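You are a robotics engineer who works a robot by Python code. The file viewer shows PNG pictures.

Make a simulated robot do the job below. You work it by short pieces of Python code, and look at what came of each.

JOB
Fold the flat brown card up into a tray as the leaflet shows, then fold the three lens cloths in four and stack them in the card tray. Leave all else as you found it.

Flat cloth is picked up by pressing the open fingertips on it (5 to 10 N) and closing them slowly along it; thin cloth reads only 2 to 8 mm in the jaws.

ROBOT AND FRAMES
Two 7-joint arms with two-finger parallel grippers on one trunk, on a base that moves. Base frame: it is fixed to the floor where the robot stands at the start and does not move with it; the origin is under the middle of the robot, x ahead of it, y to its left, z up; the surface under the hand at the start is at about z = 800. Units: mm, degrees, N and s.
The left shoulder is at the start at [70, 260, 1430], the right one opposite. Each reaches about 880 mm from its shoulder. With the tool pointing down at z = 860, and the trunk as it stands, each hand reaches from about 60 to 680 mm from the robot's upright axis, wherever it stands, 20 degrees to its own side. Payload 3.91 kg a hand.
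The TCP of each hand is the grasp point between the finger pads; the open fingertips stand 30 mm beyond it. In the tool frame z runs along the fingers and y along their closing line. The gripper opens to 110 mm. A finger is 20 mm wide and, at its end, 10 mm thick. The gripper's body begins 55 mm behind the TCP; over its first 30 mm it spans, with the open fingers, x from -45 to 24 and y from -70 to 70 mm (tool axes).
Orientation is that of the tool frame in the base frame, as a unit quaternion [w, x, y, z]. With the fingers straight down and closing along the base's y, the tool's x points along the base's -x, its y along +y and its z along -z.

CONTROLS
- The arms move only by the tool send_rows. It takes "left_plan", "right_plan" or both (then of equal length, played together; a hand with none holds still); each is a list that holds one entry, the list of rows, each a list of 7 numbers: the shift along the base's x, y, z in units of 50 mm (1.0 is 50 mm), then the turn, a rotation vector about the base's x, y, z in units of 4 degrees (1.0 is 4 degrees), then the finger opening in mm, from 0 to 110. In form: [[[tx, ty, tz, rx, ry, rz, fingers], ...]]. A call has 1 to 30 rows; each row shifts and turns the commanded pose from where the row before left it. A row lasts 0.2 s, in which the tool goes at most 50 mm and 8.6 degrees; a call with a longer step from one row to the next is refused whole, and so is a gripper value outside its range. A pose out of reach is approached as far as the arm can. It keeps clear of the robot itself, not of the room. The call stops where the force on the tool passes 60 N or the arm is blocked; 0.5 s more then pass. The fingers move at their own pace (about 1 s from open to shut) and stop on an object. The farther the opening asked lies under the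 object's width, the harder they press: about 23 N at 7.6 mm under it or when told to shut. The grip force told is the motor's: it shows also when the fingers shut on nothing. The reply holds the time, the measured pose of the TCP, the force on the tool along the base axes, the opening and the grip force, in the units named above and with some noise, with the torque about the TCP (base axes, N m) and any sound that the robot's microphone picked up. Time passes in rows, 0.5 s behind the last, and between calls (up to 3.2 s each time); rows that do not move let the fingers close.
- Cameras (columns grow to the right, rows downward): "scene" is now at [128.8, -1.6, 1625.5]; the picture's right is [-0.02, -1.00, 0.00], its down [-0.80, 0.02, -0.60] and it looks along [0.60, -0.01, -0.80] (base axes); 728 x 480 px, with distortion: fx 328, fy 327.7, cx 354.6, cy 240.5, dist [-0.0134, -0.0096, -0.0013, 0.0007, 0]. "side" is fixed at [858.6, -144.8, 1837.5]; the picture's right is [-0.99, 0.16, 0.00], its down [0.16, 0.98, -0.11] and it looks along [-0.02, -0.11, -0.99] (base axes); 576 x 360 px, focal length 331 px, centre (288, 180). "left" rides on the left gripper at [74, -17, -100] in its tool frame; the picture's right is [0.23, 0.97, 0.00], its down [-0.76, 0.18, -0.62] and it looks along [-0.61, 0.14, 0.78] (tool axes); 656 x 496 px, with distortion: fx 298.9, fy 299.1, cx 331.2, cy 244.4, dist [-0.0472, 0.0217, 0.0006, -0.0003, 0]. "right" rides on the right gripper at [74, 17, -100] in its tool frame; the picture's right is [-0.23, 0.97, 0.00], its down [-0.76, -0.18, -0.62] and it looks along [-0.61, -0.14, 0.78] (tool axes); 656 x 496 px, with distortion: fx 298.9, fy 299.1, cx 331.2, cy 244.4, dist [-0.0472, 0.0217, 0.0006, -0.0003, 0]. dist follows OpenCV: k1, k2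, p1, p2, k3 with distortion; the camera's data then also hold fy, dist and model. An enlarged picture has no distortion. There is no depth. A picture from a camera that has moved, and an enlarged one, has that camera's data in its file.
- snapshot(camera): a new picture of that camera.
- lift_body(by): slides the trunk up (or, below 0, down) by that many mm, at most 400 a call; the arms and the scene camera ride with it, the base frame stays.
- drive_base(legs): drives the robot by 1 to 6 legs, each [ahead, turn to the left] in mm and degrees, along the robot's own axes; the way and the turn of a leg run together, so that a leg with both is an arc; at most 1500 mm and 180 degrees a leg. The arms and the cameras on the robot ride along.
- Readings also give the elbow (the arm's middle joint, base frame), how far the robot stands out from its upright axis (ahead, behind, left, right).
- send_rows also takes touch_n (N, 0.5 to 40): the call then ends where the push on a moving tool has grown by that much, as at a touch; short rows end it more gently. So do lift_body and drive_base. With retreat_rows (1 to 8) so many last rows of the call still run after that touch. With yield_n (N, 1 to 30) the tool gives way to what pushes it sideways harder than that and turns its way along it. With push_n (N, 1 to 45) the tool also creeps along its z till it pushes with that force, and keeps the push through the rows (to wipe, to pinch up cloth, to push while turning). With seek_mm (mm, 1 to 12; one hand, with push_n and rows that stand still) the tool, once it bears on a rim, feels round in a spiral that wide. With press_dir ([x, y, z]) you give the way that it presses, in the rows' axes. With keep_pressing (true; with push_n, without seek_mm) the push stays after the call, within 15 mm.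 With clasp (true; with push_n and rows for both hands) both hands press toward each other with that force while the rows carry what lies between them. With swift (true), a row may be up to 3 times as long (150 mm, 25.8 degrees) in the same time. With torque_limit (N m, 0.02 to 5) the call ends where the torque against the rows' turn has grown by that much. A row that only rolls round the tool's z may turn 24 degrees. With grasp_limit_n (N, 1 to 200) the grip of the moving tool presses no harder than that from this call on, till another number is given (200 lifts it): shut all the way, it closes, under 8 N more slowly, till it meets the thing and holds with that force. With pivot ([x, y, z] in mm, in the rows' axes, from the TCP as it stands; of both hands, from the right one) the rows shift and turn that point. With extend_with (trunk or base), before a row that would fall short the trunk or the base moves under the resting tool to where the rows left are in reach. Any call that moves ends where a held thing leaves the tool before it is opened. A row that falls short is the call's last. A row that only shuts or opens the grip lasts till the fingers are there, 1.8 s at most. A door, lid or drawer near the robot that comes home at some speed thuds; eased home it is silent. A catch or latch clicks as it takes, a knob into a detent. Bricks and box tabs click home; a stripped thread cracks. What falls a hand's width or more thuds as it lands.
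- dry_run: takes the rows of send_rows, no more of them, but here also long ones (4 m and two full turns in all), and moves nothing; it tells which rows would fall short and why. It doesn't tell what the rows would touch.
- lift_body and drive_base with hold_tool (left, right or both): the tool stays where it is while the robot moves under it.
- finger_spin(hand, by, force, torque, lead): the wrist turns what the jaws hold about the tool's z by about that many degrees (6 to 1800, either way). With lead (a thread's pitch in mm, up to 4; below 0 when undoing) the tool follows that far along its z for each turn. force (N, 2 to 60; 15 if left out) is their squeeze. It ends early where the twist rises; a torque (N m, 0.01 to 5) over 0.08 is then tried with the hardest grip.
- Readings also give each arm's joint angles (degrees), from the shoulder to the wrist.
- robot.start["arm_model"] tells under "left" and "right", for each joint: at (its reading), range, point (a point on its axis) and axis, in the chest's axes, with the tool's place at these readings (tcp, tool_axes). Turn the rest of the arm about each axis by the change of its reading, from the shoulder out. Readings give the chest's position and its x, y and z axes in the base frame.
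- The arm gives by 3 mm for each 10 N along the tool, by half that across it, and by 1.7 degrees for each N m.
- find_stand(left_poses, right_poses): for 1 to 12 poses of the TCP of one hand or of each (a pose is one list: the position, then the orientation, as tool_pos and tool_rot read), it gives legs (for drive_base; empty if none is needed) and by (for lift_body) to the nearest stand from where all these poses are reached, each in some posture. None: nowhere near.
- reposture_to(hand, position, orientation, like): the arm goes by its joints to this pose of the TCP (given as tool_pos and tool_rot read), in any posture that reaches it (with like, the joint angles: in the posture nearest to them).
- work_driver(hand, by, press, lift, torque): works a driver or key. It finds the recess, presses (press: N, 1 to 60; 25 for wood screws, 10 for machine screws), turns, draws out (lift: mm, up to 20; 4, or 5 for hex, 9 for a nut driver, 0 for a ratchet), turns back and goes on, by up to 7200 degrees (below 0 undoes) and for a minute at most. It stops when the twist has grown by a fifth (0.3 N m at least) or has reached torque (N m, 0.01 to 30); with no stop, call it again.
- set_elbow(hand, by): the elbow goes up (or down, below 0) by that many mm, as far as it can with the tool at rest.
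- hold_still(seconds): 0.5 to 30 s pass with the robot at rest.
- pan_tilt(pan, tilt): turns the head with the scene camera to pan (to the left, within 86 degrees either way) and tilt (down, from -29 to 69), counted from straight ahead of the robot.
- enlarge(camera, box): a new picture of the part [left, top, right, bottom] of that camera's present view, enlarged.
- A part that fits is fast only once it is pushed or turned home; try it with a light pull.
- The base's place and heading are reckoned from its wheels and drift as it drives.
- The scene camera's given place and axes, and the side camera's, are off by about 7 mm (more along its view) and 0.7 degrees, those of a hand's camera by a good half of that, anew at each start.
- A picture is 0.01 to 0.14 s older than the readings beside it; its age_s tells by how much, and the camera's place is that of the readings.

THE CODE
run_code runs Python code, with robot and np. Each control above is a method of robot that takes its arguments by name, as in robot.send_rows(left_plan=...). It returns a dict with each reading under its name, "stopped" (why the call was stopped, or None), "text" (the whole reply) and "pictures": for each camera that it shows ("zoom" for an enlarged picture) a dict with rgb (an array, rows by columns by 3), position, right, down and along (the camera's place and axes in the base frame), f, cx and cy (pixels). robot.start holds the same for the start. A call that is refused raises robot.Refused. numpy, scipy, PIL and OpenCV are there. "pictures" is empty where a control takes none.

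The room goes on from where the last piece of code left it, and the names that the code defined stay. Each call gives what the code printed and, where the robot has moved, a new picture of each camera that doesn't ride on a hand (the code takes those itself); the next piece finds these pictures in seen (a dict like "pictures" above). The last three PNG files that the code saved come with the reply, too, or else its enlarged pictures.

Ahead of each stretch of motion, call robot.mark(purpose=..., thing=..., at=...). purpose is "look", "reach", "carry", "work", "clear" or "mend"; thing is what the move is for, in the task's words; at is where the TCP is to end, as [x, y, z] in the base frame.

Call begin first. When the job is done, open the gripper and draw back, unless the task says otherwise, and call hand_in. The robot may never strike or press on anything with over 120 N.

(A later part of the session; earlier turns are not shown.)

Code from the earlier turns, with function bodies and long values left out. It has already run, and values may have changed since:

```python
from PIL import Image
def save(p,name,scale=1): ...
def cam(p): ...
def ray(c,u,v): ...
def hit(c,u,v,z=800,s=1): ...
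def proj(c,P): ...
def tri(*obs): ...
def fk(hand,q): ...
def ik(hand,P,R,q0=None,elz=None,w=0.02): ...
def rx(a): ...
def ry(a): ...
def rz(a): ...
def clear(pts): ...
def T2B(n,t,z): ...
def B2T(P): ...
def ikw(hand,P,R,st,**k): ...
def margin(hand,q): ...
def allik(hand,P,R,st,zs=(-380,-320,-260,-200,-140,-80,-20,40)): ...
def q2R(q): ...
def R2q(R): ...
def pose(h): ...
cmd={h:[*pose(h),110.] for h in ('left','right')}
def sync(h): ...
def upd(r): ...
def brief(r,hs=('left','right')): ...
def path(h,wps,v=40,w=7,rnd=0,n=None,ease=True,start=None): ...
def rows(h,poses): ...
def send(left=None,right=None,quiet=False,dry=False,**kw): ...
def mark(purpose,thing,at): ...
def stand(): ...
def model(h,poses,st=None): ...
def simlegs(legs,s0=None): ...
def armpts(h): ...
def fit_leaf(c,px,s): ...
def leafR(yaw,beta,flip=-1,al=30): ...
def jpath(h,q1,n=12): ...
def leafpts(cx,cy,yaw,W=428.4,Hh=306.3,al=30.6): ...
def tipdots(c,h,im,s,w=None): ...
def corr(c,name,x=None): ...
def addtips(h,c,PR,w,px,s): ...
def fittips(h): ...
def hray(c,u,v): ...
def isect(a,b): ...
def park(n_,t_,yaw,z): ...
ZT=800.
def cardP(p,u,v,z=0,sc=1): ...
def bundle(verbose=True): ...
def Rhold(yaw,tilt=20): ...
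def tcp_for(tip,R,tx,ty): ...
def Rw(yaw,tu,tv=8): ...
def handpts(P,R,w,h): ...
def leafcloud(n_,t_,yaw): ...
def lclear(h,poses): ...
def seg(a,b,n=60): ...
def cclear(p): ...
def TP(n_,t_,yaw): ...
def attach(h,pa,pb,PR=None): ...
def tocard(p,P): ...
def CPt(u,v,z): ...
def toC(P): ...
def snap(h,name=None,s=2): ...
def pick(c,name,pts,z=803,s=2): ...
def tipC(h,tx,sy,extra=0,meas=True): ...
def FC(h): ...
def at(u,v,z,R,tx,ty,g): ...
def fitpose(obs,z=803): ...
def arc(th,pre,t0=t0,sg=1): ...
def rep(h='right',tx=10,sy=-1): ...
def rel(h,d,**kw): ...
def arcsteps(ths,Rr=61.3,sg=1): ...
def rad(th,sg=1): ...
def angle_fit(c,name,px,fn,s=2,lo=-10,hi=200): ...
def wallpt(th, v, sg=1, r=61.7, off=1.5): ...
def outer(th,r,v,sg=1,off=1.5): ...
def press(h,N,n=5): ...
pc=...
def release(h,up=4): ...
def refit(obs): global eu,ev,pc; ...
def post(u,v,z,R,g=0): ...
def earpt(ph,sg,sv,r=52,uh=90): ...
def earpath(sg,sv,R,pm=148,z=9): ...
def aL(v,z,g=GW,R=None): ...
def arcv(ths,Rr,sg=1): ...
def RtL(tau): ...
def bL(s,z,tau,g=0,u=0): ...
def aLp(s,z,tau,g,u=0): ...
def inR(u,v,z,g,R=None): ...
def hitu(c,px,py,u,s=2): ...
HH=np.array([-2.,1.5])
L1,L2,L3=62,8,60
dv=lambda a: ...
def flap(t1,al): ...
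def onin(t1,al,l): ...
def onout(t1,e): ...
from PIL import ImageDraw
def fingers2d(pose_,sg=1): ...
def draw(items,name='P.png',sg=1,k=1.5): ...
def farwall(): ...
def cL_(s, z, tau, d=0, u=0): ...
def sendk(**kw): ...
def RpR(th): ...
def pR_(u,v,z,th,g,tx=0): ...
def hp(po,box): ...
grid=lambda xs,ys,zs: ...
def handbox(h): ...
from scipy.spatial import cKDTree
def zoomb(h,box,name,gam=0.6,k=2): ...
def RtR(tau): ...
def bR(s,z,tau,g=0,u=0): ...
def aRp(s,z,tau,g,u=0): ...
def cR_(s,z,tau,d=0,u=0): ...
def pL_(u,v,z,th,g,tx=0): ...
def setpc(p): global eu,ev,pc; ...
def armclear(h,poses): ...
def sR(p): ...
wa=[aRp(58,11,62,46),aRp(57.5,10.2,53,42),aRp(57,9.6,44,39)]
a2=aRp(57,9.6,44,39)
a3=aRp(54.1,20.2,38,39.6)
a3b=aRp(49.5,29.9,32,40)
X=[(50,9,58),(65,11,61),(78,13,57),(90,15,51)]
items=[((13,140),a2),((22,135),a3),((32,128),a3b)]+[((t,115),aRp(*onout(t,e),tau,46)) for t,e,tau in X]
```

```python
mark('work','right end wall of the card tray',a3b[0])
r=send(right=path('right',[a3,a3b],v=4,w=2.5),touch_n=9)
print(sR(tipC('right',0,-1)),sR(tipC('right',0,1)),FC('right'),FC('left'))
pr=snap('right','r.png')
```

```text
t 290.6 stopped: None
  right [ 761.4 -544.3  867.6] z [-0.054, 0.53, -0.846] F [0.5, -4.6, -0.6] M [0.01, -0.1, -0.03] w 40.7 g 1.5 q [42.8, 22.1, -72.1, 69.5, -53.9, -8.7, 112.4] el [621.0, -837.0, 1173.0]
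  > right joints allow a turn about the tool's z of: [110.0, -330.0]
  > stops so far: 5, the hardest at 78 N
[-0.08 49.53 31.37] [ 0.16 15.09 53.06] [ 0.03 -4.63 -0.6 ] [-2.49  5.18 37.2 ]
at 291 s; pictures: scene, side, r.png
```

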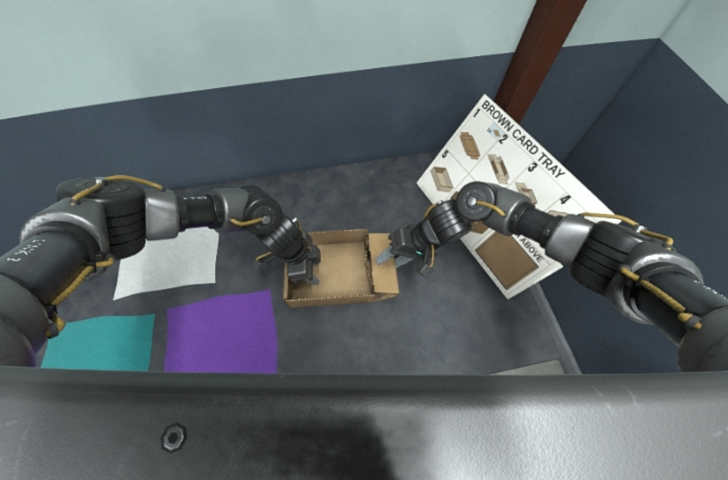

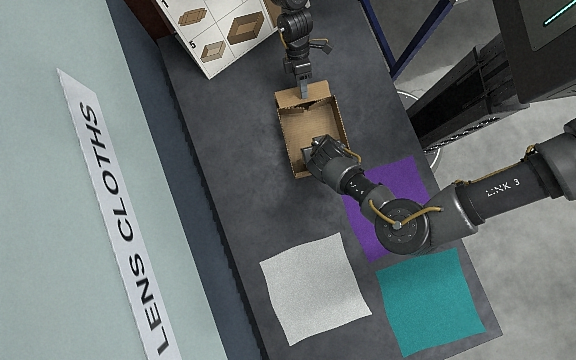

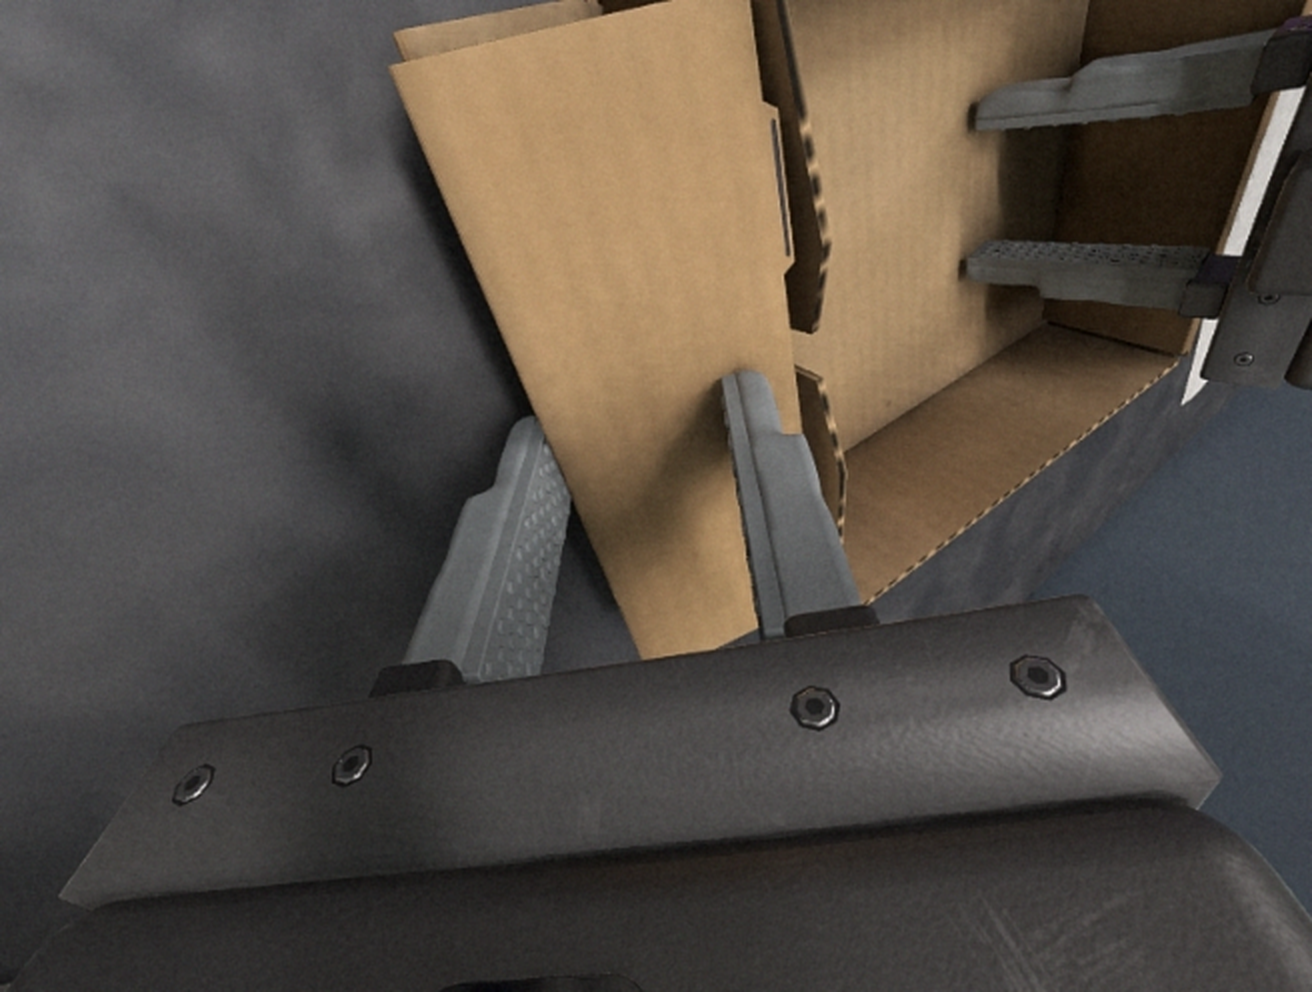

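```python
w38=aRp(*onout(39,6),42,42);w50=aRp(*onout(50,9),57,46)
mark('work','right end wall of the card tray',w50[0])
r=send(right=path('right',[w38,w50],v=4,w=3.5),touch_n=8)
print(sR(tipC('right',0,-1)),sR(tipC('right',0,1)),FC('right'),FC('left'))
pr=snap('right','r.png')
```

```text
t 293.0 stopped: None
  right [ 761.4 -541.5  879.6] z [-0.084, 0.838, -0.54] F [-0.3, -2.9, 0.7] M [-0.12, -0.08, -0.09] w 44.5 g 1.1 q [38.5, 23.0, -67.2, 57.8, -50.1, 20.6, 98.7] el [602.0, -844.0, 1158.0]
  > right joints allow a turn about the tool's z of: [110.0, -330.0]
  > stops so far: 5, the hardest at 78 N
[ 0.35 32.26 44.68] [ 0.38  8.25 82.14] [-0.59 -2.85  0.7 ] [-2.15  4.54 36.5 ]
at 293 s; pictures: scene, side, r.png
```

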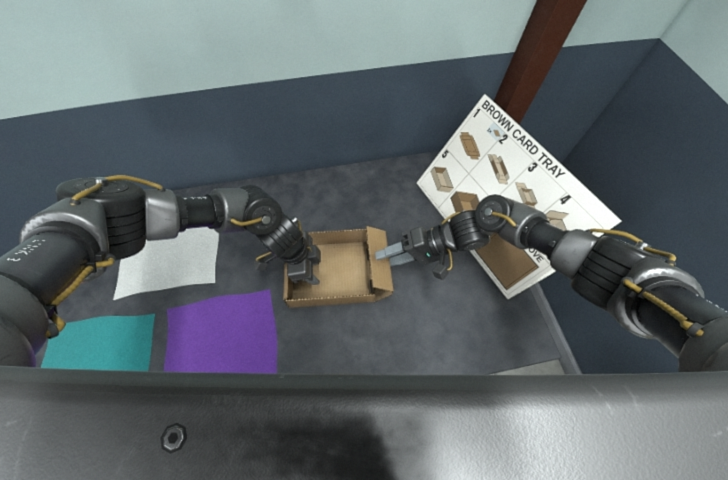

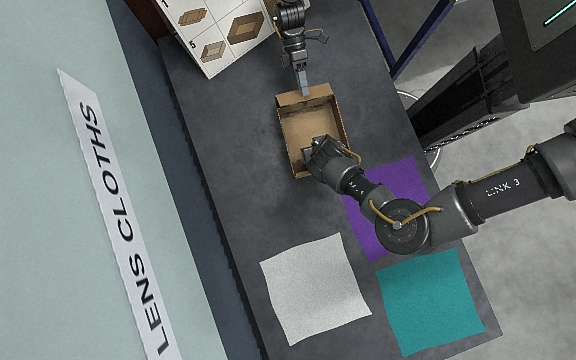

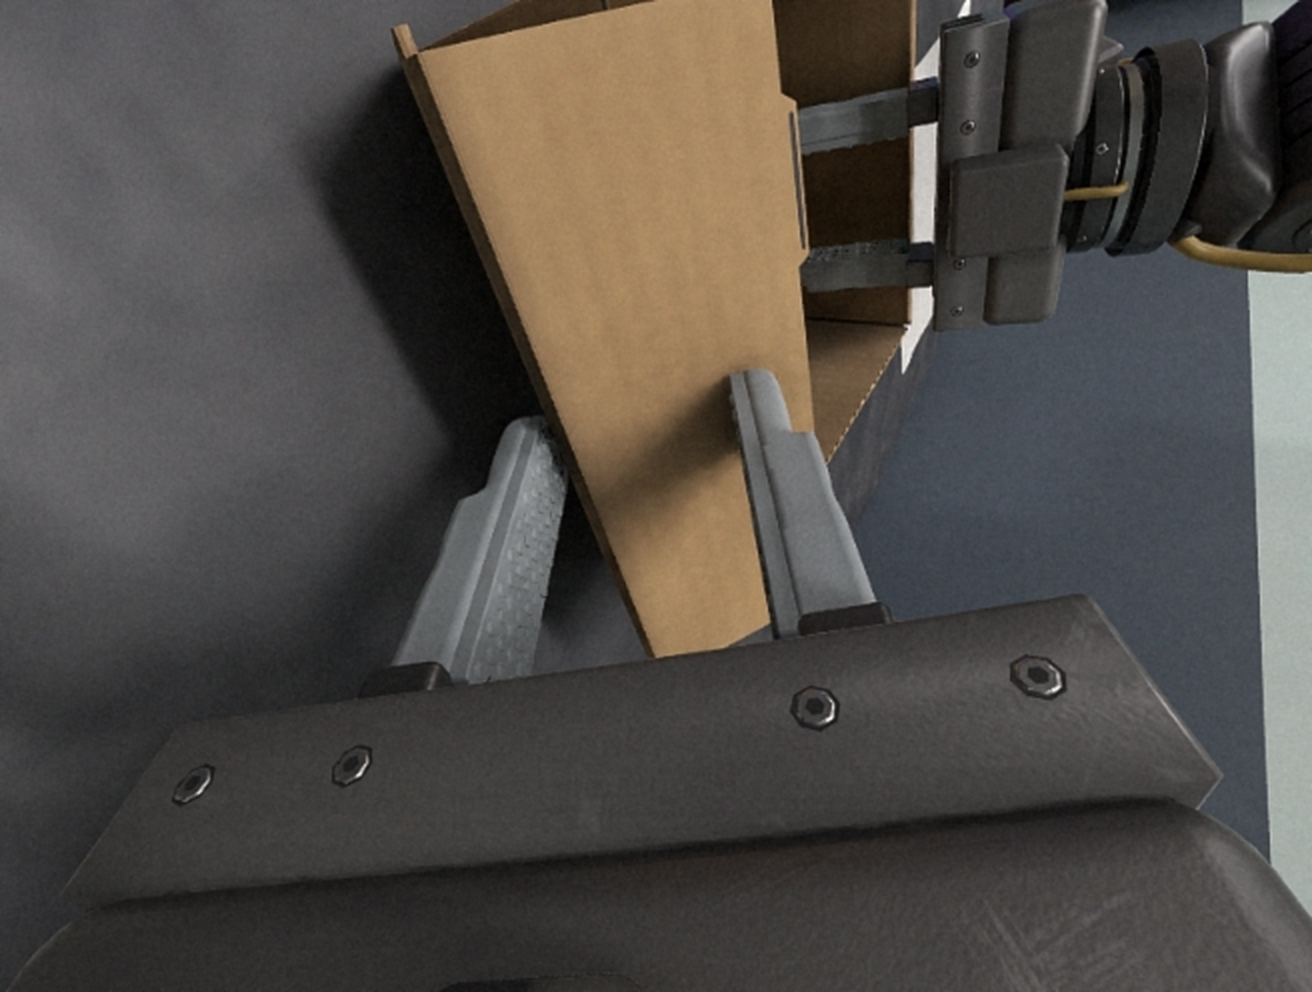

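```python
W=[aRp(*onout(t,e),tau,46) for t,e,tau in [(65,11,61),(78,13,57),(90,15,51)]]
mark('work','right end wall of the card tray',W[-1][0])
r=send(right=path('right',W,v=5,w=3.5),touch_n=9)
print(sR(tipC('right',0,-1)),sR(tipC('right',0,1)),FC('right'),FC('left'))
pr=snap('right','r.png');zoomb('scene',[270,200,430,320],'z.png',0.8,1)
```

```text
t 295.3 stopped: None
  right [ 757.4 -505.1  887.2] z [-0.078, 0.775, -0.628] F [0.3, -4.8, 0.7] M [-0.23, -0.07, -0.04] w 44.5 g 1.1 q [38.5, 20.9, -66.2, 64.8, -50.2, 8.1, 104.8] el [604.0, -831.0, 1155.0]
  > right joints allow a turn about the tool's z of: [100.0, -330.0]
  > stops so far: 5, the hardest at 78 N
[ 0.03 -0.5  51.05] [  0.1  -28.43  85.7 ] [-0.19 -4.81  0.7 ] [-2.49  5.18 37.  ]
at 295 s; pictures: scene, side, r.png, z.png
```

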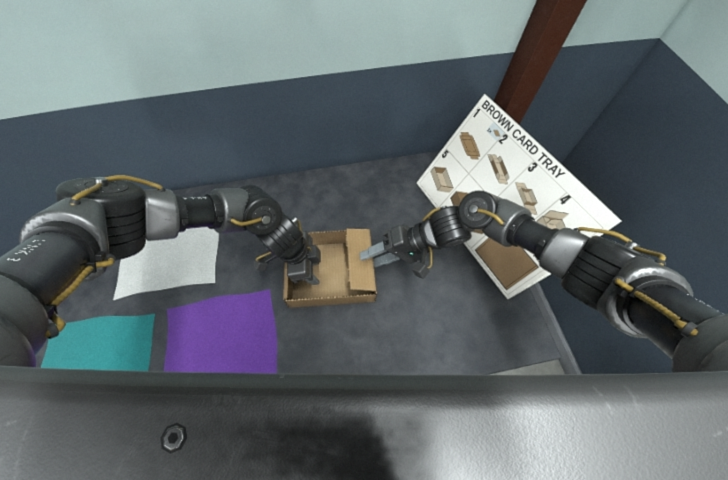

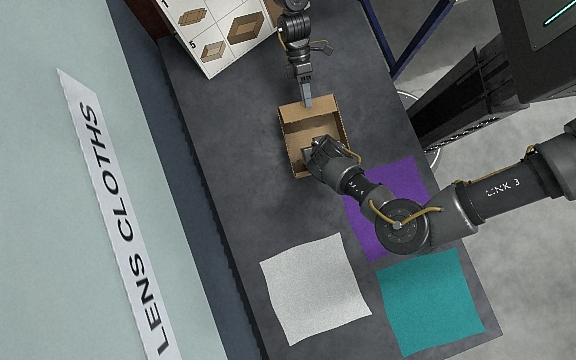

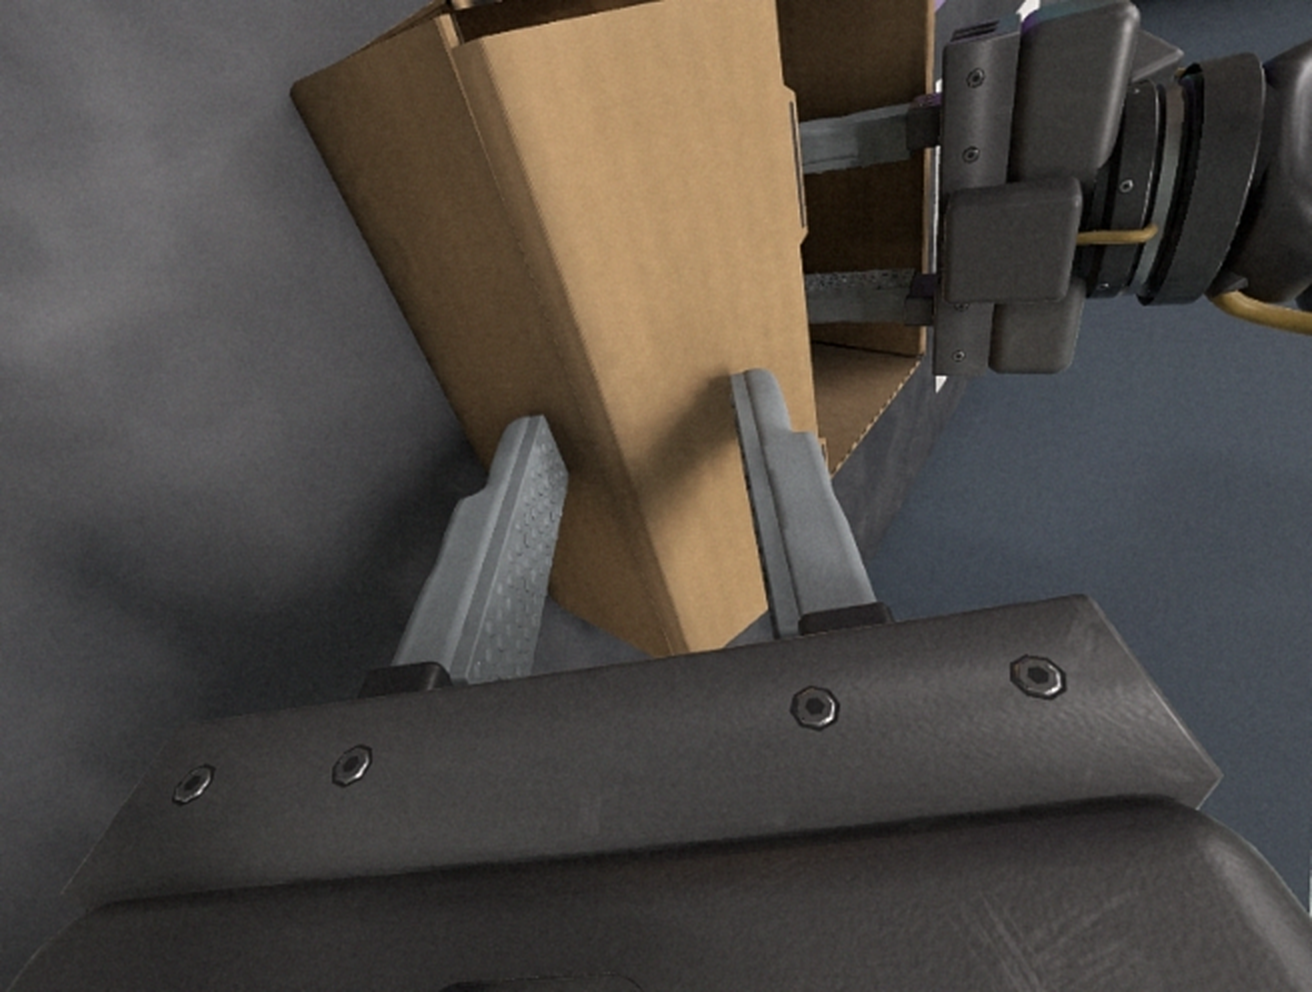

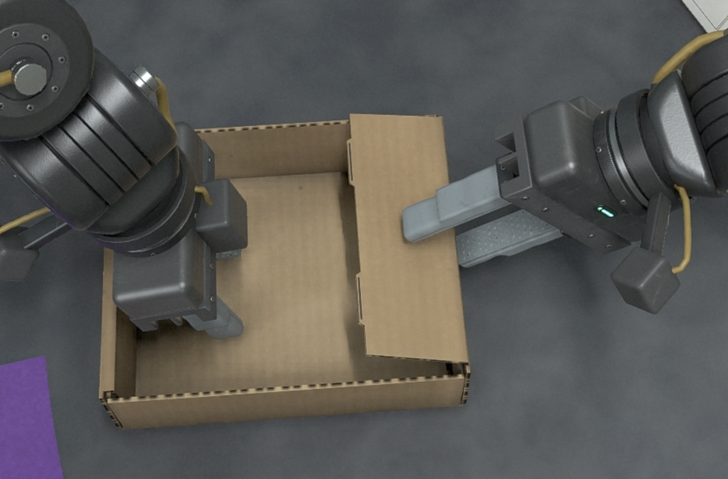

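```python
print([sR(p).round(1) for p in pick(pr,'right',[(291,93)],z=ZT+1.5)])
print([sR(p).round(1) for p in pick(pr,'right',[(436,12),(452,48),(672,655)],z=ZT+64)])
zoomb('right',[190,0,290,60],'z.png',0.7,1)
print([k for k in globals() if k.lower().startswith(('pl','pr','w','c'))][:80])
```

```text
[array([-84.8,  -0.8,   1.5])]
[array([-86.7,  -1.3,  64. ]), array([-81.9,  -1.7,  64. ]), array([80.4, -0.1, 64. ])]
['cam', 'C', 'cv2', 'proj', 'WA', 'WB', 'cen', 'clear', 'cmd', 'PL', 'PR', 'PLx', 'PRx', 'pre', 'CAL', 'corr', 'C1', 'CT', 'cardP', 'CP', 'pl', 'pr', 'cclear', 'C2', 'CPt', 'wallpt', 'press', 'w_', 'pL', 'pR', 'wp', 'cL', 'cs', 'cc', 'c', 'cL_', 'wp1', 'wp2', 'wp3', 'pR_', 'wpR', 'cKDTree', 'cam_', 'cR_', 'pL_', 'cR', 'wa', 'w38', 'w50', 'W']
at 295 s; pictures: z.png
```

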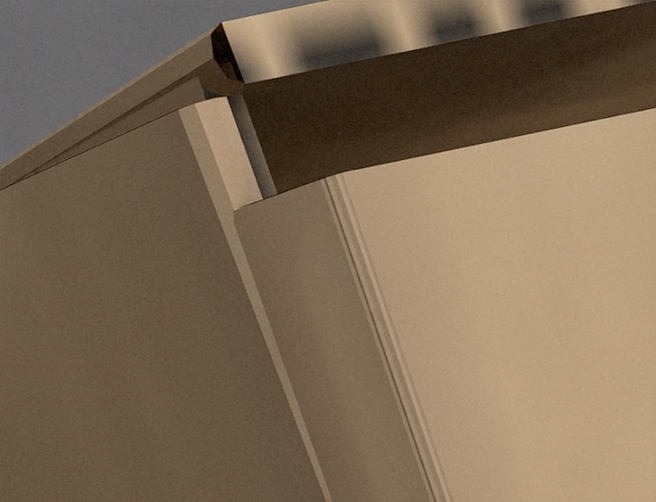

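```python
W=[aRp(1,60,44,22),cR_(-1,71,44),cR_(-3.8,68,30),cR_(-5.2,64.8,15),cR_(-6.8,59.7,3)]
mark('work','inner wall of the right end',W[-1][0])
ps=path('right',W[:2],v=5,w=3.5,n=6,ease=False)
ps+=[ps[-1]]
ps+=path('right',W[2:],v=2.5,w=4,start=ps[-1],ease=False)
print(len(ps))
r=sendk(right=ps)
print(sR(tipC('right',0,0)),FC('right'),FC('left'))
pr=snap('right','r.png');zoomb('scene',[270,200,430,320],'z.png',0.8,1)
```

```text
18
t 299.4 stopped: None
  right [ 756.1 -491.4  901.5] z [-0.003, 0.054, -0.999] F [-3.6, -7.8, 24.3] M [-0.09, 0.13, -0.06] w 0.0 g 16.6 q [52.5, 4.2, -79.4, 66.1, -76.2, -34.5, 138.4] el [671.0, -719.0, 1205.0]
  > right joints allow a turn about the tool's z of: [50.0, -350.0]
  > stops so far: 5, the hardest at 78 N
[ 0.22 -6.49 71.54] [-4.37 -7.39 24.3 ] [ 0.57  5.57 36.7 ]
at 299 s; pictures: scene, side, r.png, z.png
```

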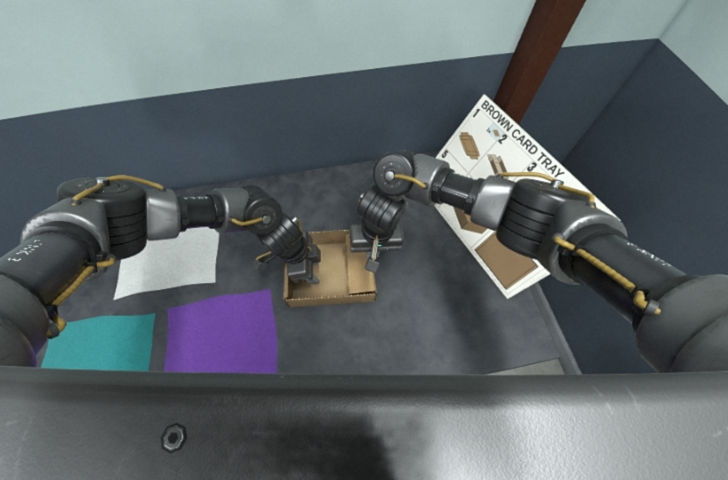

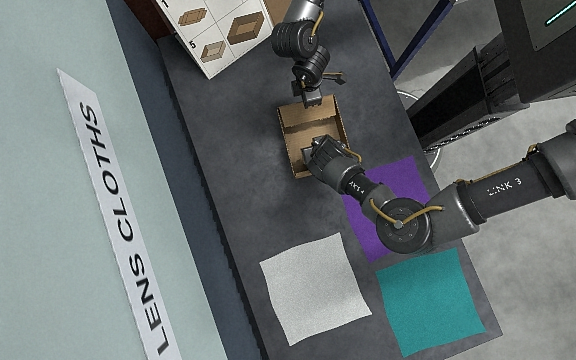

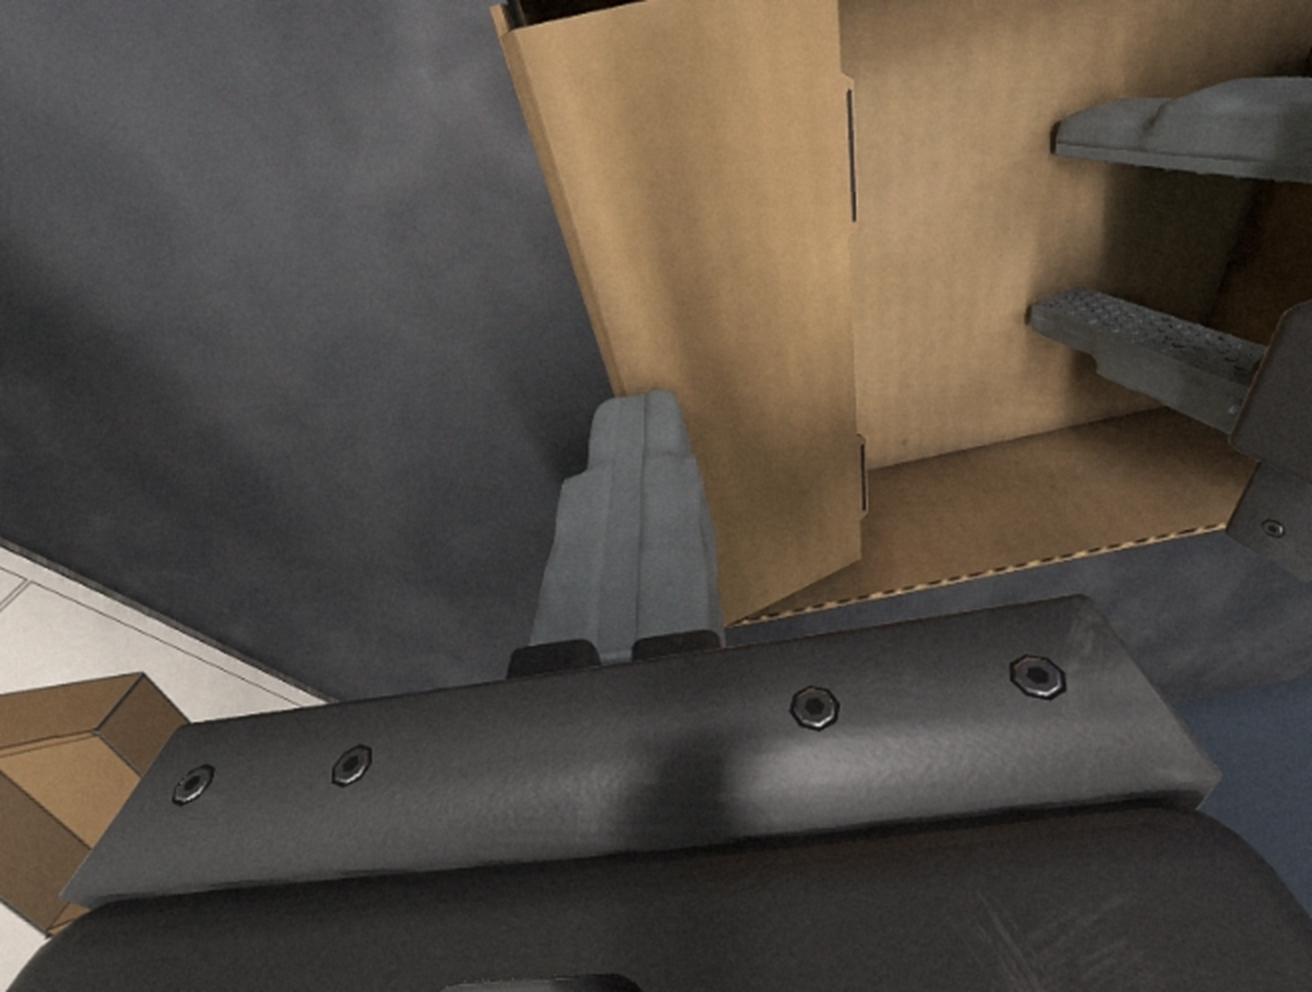

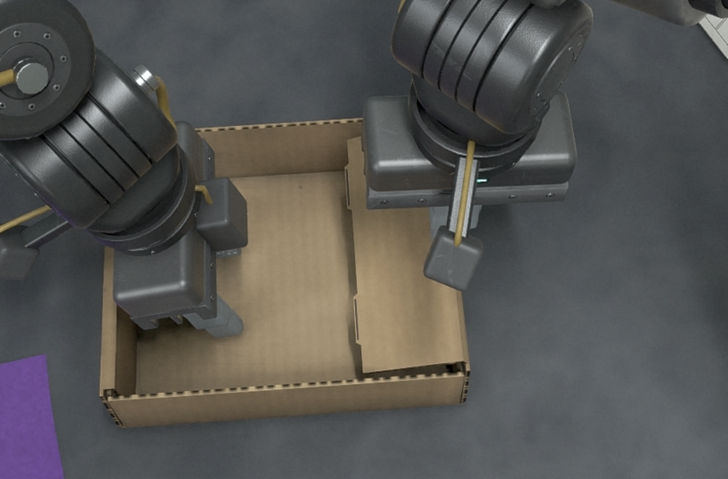

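```python
c=corr(pr,'right')
def hu(c,u,v,uu,s=2):
    o,d=ray(c,u/s,v/s);o=toC(o);d=rz(-pc[2])@d;return sR(o+d*(uu-o[0])/d[0]).round(1)
print('tip far',hu(c,861,557,80),'c2 far',hu(c,727,624,80))
print('wall corner',hu(c,492,8,-86.7),hu(c,502,5,-86.7),'c1',hu(c,502,38,-82),'c2',hu(c,514,30,-82))
zoomb('right',[225,0,305,60],'z.png',0.7,1)
```

```text
tip far [ 80.  -63.4  54.5] c2 far [ 80.  -14.1  71.4]
wall corner [-86.7  -0.1  54. ] [-86.7  -2.   53.7] c1 [-82.   -0.1  54.1] c2 [-82.   -5.1  70.3]
at 299 s; pictures: z.png
```

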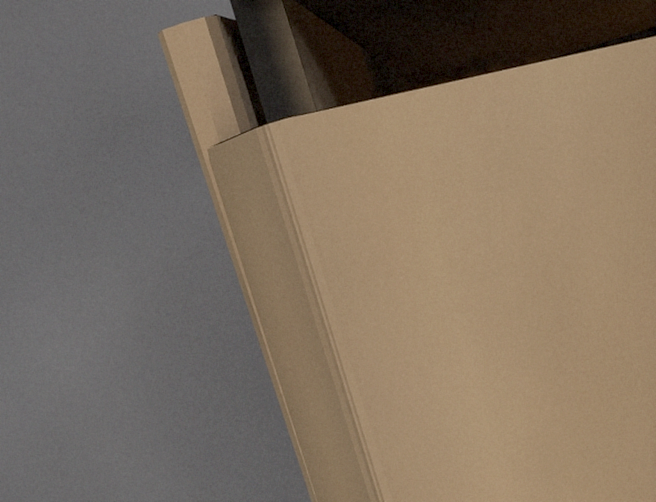

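```python
W=[cR_(-8,55,3),cR_(-9,51,3),cR_(-9.8,48,3)]
mark('work','inner wall of the right end',W[-1][0])
r=sendk(right=path('right',W,v=2.2,w=4))
print(sR(tipC('right',0,0)),FC('right'),FC('left'))
pr=snap('right','r.png');zoomb('right',[205,0,325,90],'z2.png',0.7,1);zoomb('scene',[270,200,430,320],'z.png',0.8,1)
```

```text
t 300.9 stopped: None
  right [ 755.8 -487.2  895.3] z [-0.003, 0.056, -0.998] F [-4.8, -7.1, 37.0] M [-0.2, 0.16, -0.02] w 0.0 g 17.6 q [52.1, 3.5, -79.8, 64.2, -74.7, -34.4, 136.7] el [669.0, -714.0, 1203.0]
  > right joints allow a turn about the tool's z of: [90.0, -340.0]
  > stops so far: 5, the hardest at 78 N
[  0.35 -10.75  65.35] [-5.5  -6.58 37.  ] [ 1.38  3.68 36.9 ]
at 301 s; pictures: scene, side, r.png, z2.png, z.png
```

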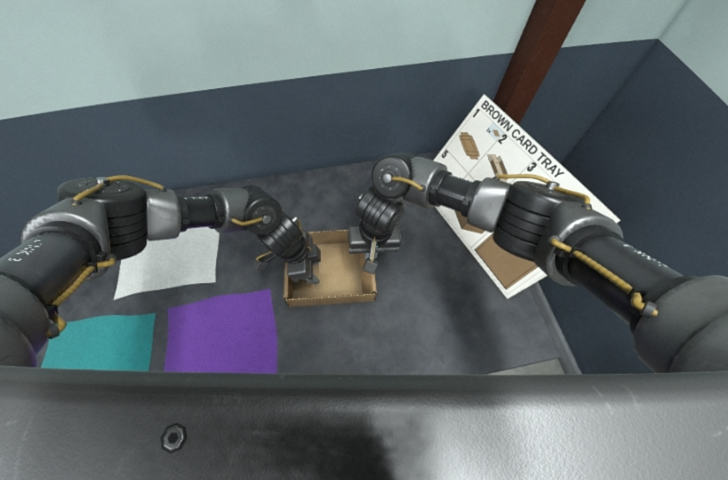

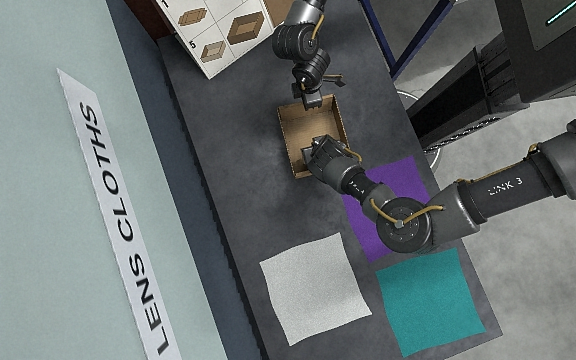

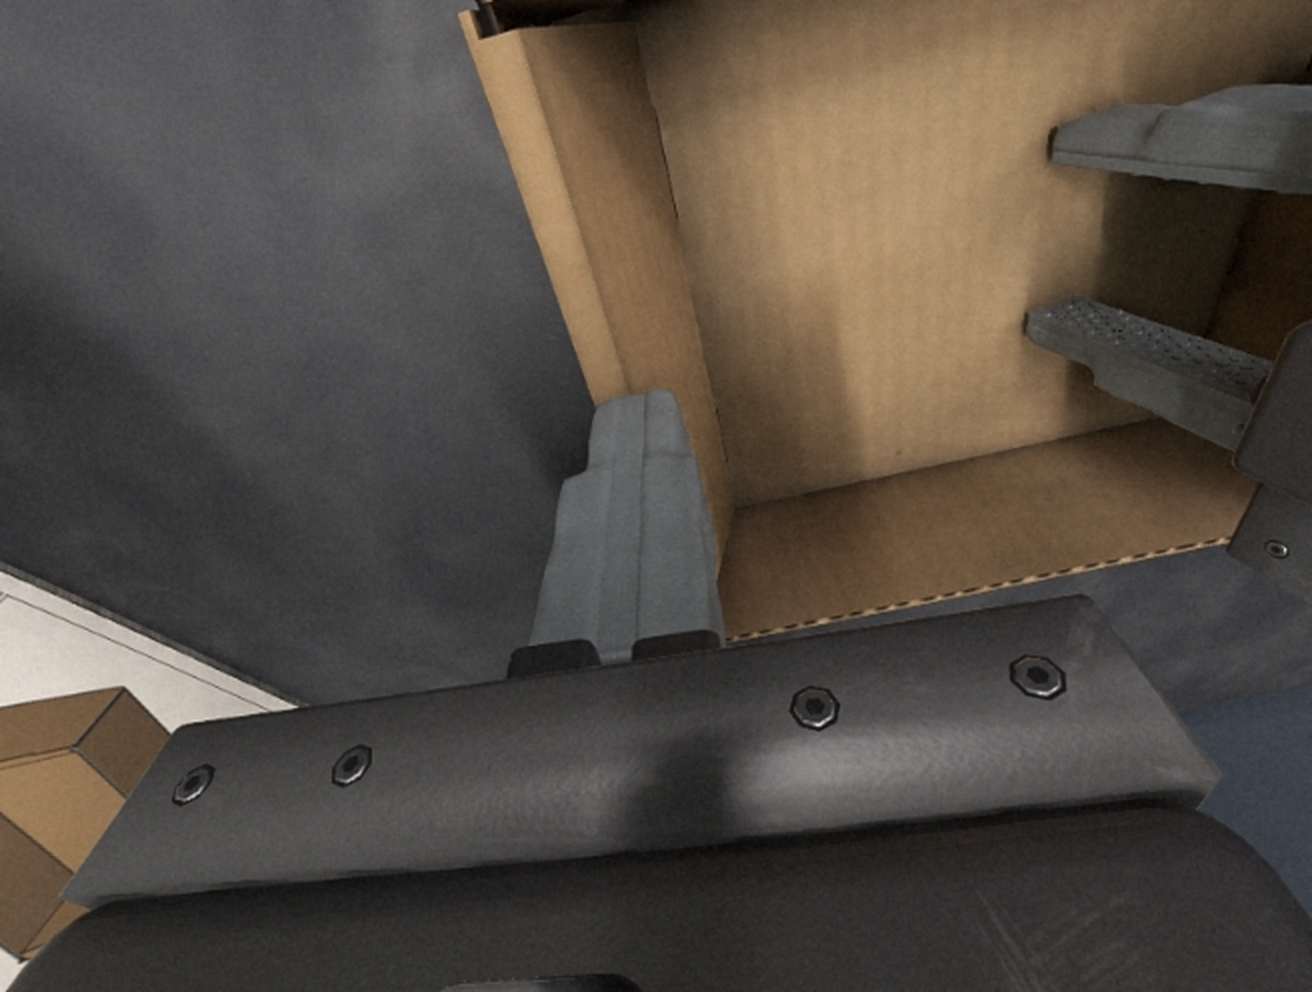

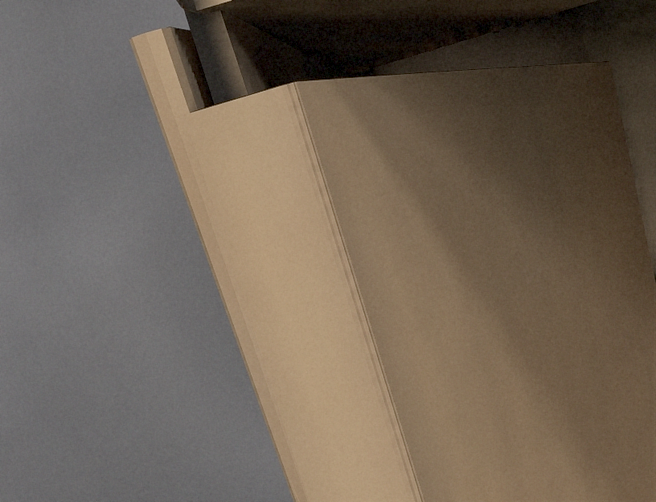

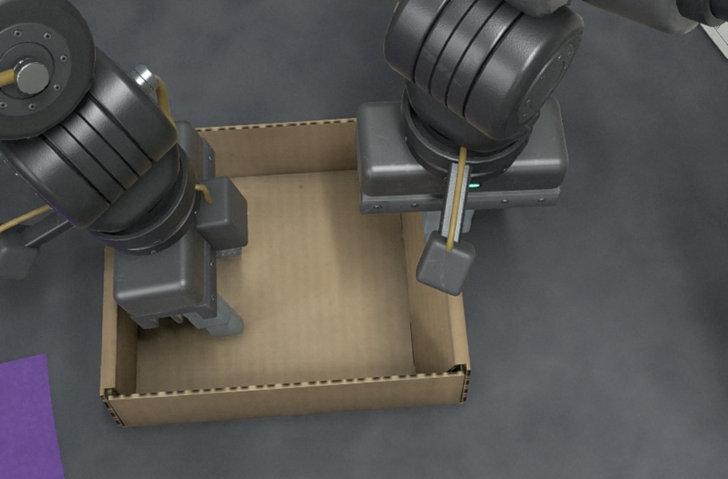

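```python
c=corr(pr,'right')
print('tip far',hu(c,735,507,80))
for z in (3,6,10): print(z,[sR(p).round(1) for p in pick(pr,'right',[(637,24),(735,507),(700,300)],z=ZT+z)])
print('rim',[sR(p).round(1) for p in pick(pr,'right',[(458,14),(478,41),(519,29),(595,398),(628,392)],z=ZT+64.5)])
zoomb('right',[290,0,400,140],'z2.png',0.7,2)
print(tipC('left',0,1),tipC('left',0,-1))
```

```text
tip far [ 80.  -29.7   8.7]
3 [array([-78.3, -30.9,   3. ]), array([ 85. , -29.8,   3. ]), array([ -4.2, -32.5,   3. ])]
6 [array([-78.3, -30.9,   6. ]), array([ 82.4, -29.7,   6. ]), array([ -5.4, -32.4,   6. ])]
10 [array([-78.3, -30.8,  10. ]), array([ 78.9, -29.7,  10. ]), array([ -6.9, -32.3,  10. ])]
rim [array([-86.2,  -0.8,  64.5]), array([-82. ,  -2.6,  64.5]), array([-82. ,  -9.9,  64.5]), array([-10.9,  -1.4,  64.5]), array([-10.4,  -9.4,  64.5])]
[23.77 40.78  4.94] [-21.23  40.84   4.78]
at 301 s; pictures: z2.png
```

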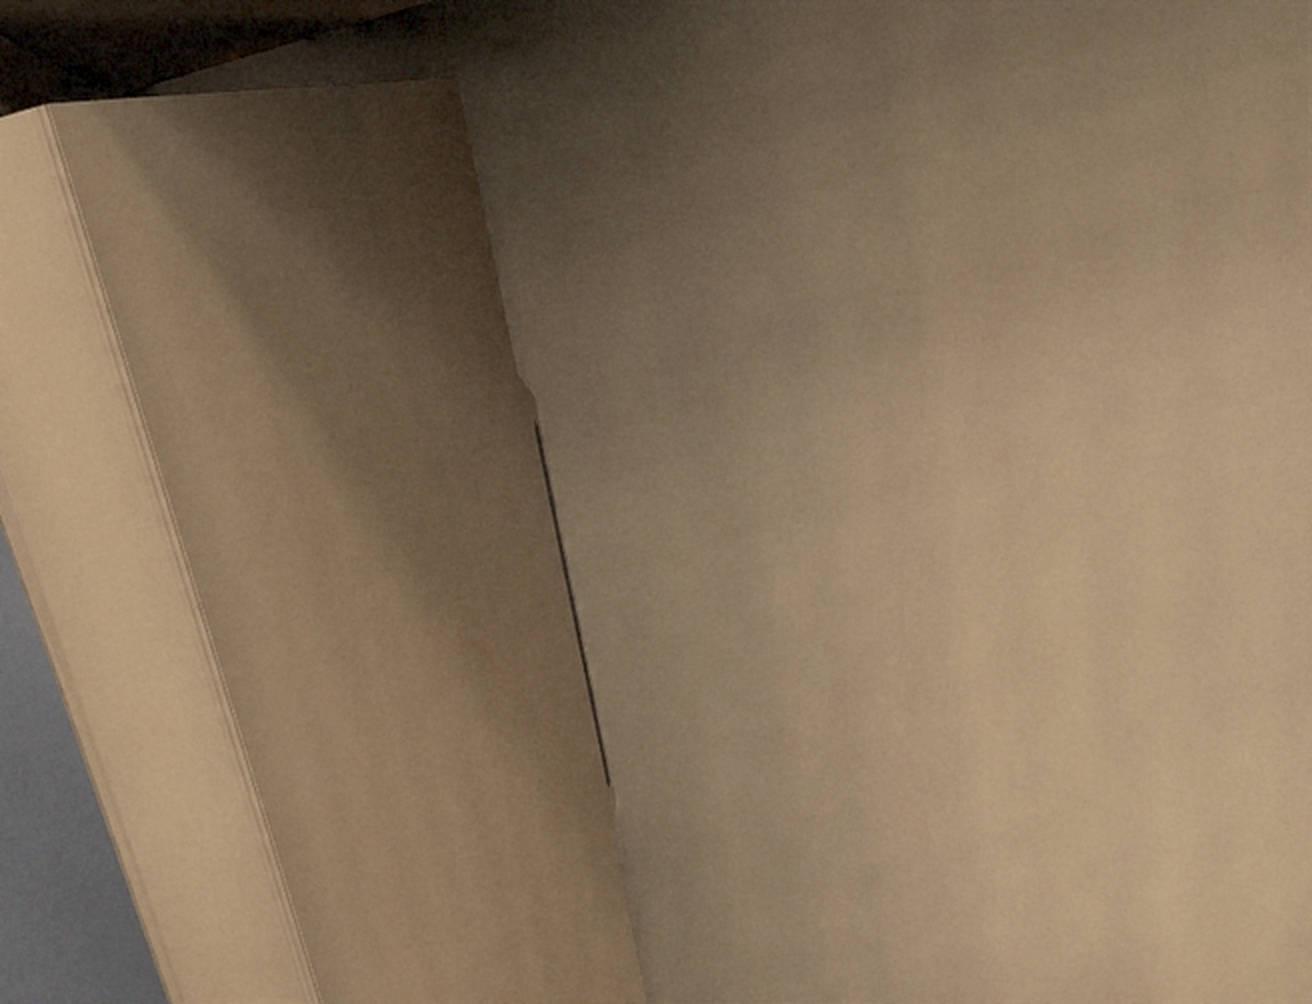

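```python
def chkL(ps,pres=None):
    pres=pres or (pose('right')[0],pose('right')[1],0)
    T=cKDTree(hp(pres,handbox('right')));o=[]
    for po in ps:
        Q=hp(po,handbox('left'))
        dv_=np.maximum(np.maximum(98-Q[:,1],Q[:,1]-110),0);dz=np.maximum(Q[:,2]-66,0)
        dl=np.hypot(np.maximum(82-np.abs(Q[:,0]),0),dz)
        o.append((round(float(np.hypot(dv_,dz).min())),round(float(dl.min())),round(float(T.query(Q)[0].min())),round(float(Q[:,2].min()))))
    return o
st=(cmd['left'][0]+[0,0,6],cmd['left'][1],44)
WL=[pL_(0,20,20,17,50,-10),pL_(0,-34,28,28,56,-10),pL_(0,-62,28,37,56,-10),pL_(0,-75,26,42,56,-10),pL_(0,-81,22,44,56,-10)]
ps=path('left',WL,v=14,w=4,rnd=8,start=st)
print(len(ps),chkL(ps))
fin=[pL_(0,v,21,th,56,-10) for v,th in [(-87,46),(-93,48),(-99,49),(-106,49)]]
print(chkL(fin))
print(armclear('left',ps[::3]+fin))
```

```text
10 [(29, 26, 53, 89), (35, 28, 46, 91), (44, 27, 37, 90), (36, 26, 29, 89), (27, 24, 20, 87), (17, 21, 17, 83), (6, 17, 15, 72), (4, 13, 14, 61), (1, 12, 16, 49), (0, 12, 18, 42)]
[(4, 12, 19, 36), (9, 12, 19, 30), (14, 12, 17, 28), (21, 12, 14, 28)]
[(357, 389, np.float64(0.0), 77, -44, 51), (327, 370, np.float64(0.0), 76, -37, 48), (290, 351, np.float64(0.0), 73, -29, 42), (267, 336, np.float64(0.0), 66, -22, 38), (261, 332, np.float64(0.0), 65, -20, 37), (256, 329, np.float64(0.0), 63, -19, 36), (250, 324, np.float64(0.0), 62, -19, 36), (244, 318, np.float64(0.0), 61, -19, 36)]
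at 301 s; pictures: none, as the robot has not moved
```

```python
r=send(left=ps+fin,dry=True)
```

```text
every row is in reach
at 301 s; pictures: scene, side
```

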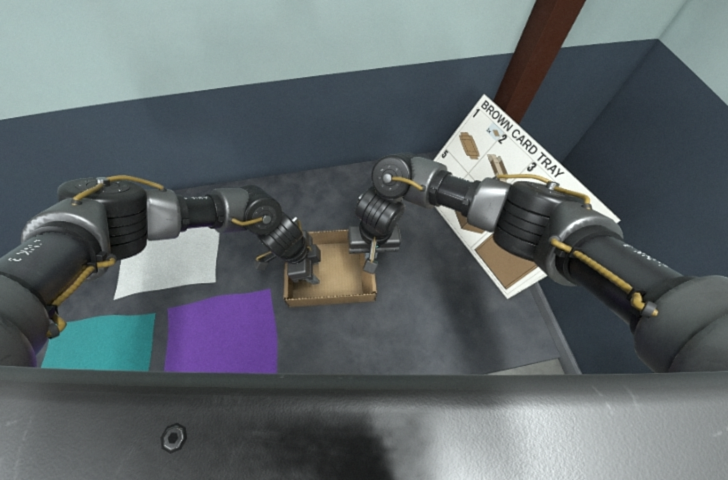

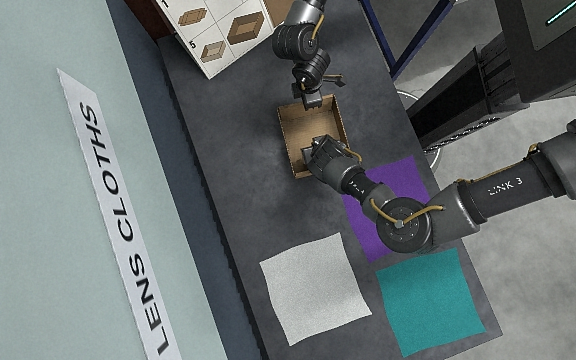

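```python
def camcube(h,a=14,b=14,d0=-2,d1=-28):
    sg=1 if h=='right' else -1
    o=np.array([74,17*sg,-100.]);rt=np.array([-0.23*sg,0.97,0]);dn=np.array([-0.76,-0.18*sg,-0.62]);al=np.array([-0.61,-0.14*sg,0.78])
    return [o+i*a*rt+j*b*dn+k*al for i in (-1,1) for j in (-1,1) for k in (d0,d1)]
z=robot.enlarge(camera='scene',box=[245,222,405,300])['pictures']['zoom']
c=corr(z,'scene') if False else z
sc=corr(seen['scene'],'scene');c=dict(z)
# carry the head camera's calibration over to the enlarged picture
M0=np.stack([seen['scene'][k] for k in ('right','down','along')],1);M1=np.stack([sc[k] for k in ('right','down','along')],1);D=M1@np.linalg.inv(M0)
for k in ('right','down','along'): c[k]=D@np.array(z[k])
c['position']=sc['position']
im=Image.fromarray(z['rgb']).resize((z['rgb'].shape[1]*2,z['rgb'].shape[0]*2),Image.LANCZOS);d=ImageDraw.Draw(im)
for h in ('left','right'):
    P,R=pose(h);Q=[P+R@p for p in camcube(h)]
    uv=[(lambda w:(2*(c['cx']+c['f']*(w@c['right'])/(w@c['along'])),2*(c['cy']+c['f']*(w@c['down'])/(w@c['along']))))(q-c['position']) for q in Q]
    for i in range(8):
        for j in (1,2,4):
            if i&j==0: d.line([uv[i],uv[i|j]],fill='red')
im.save('P.png')
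```

```text
at 301 s; pictures: P.png
```

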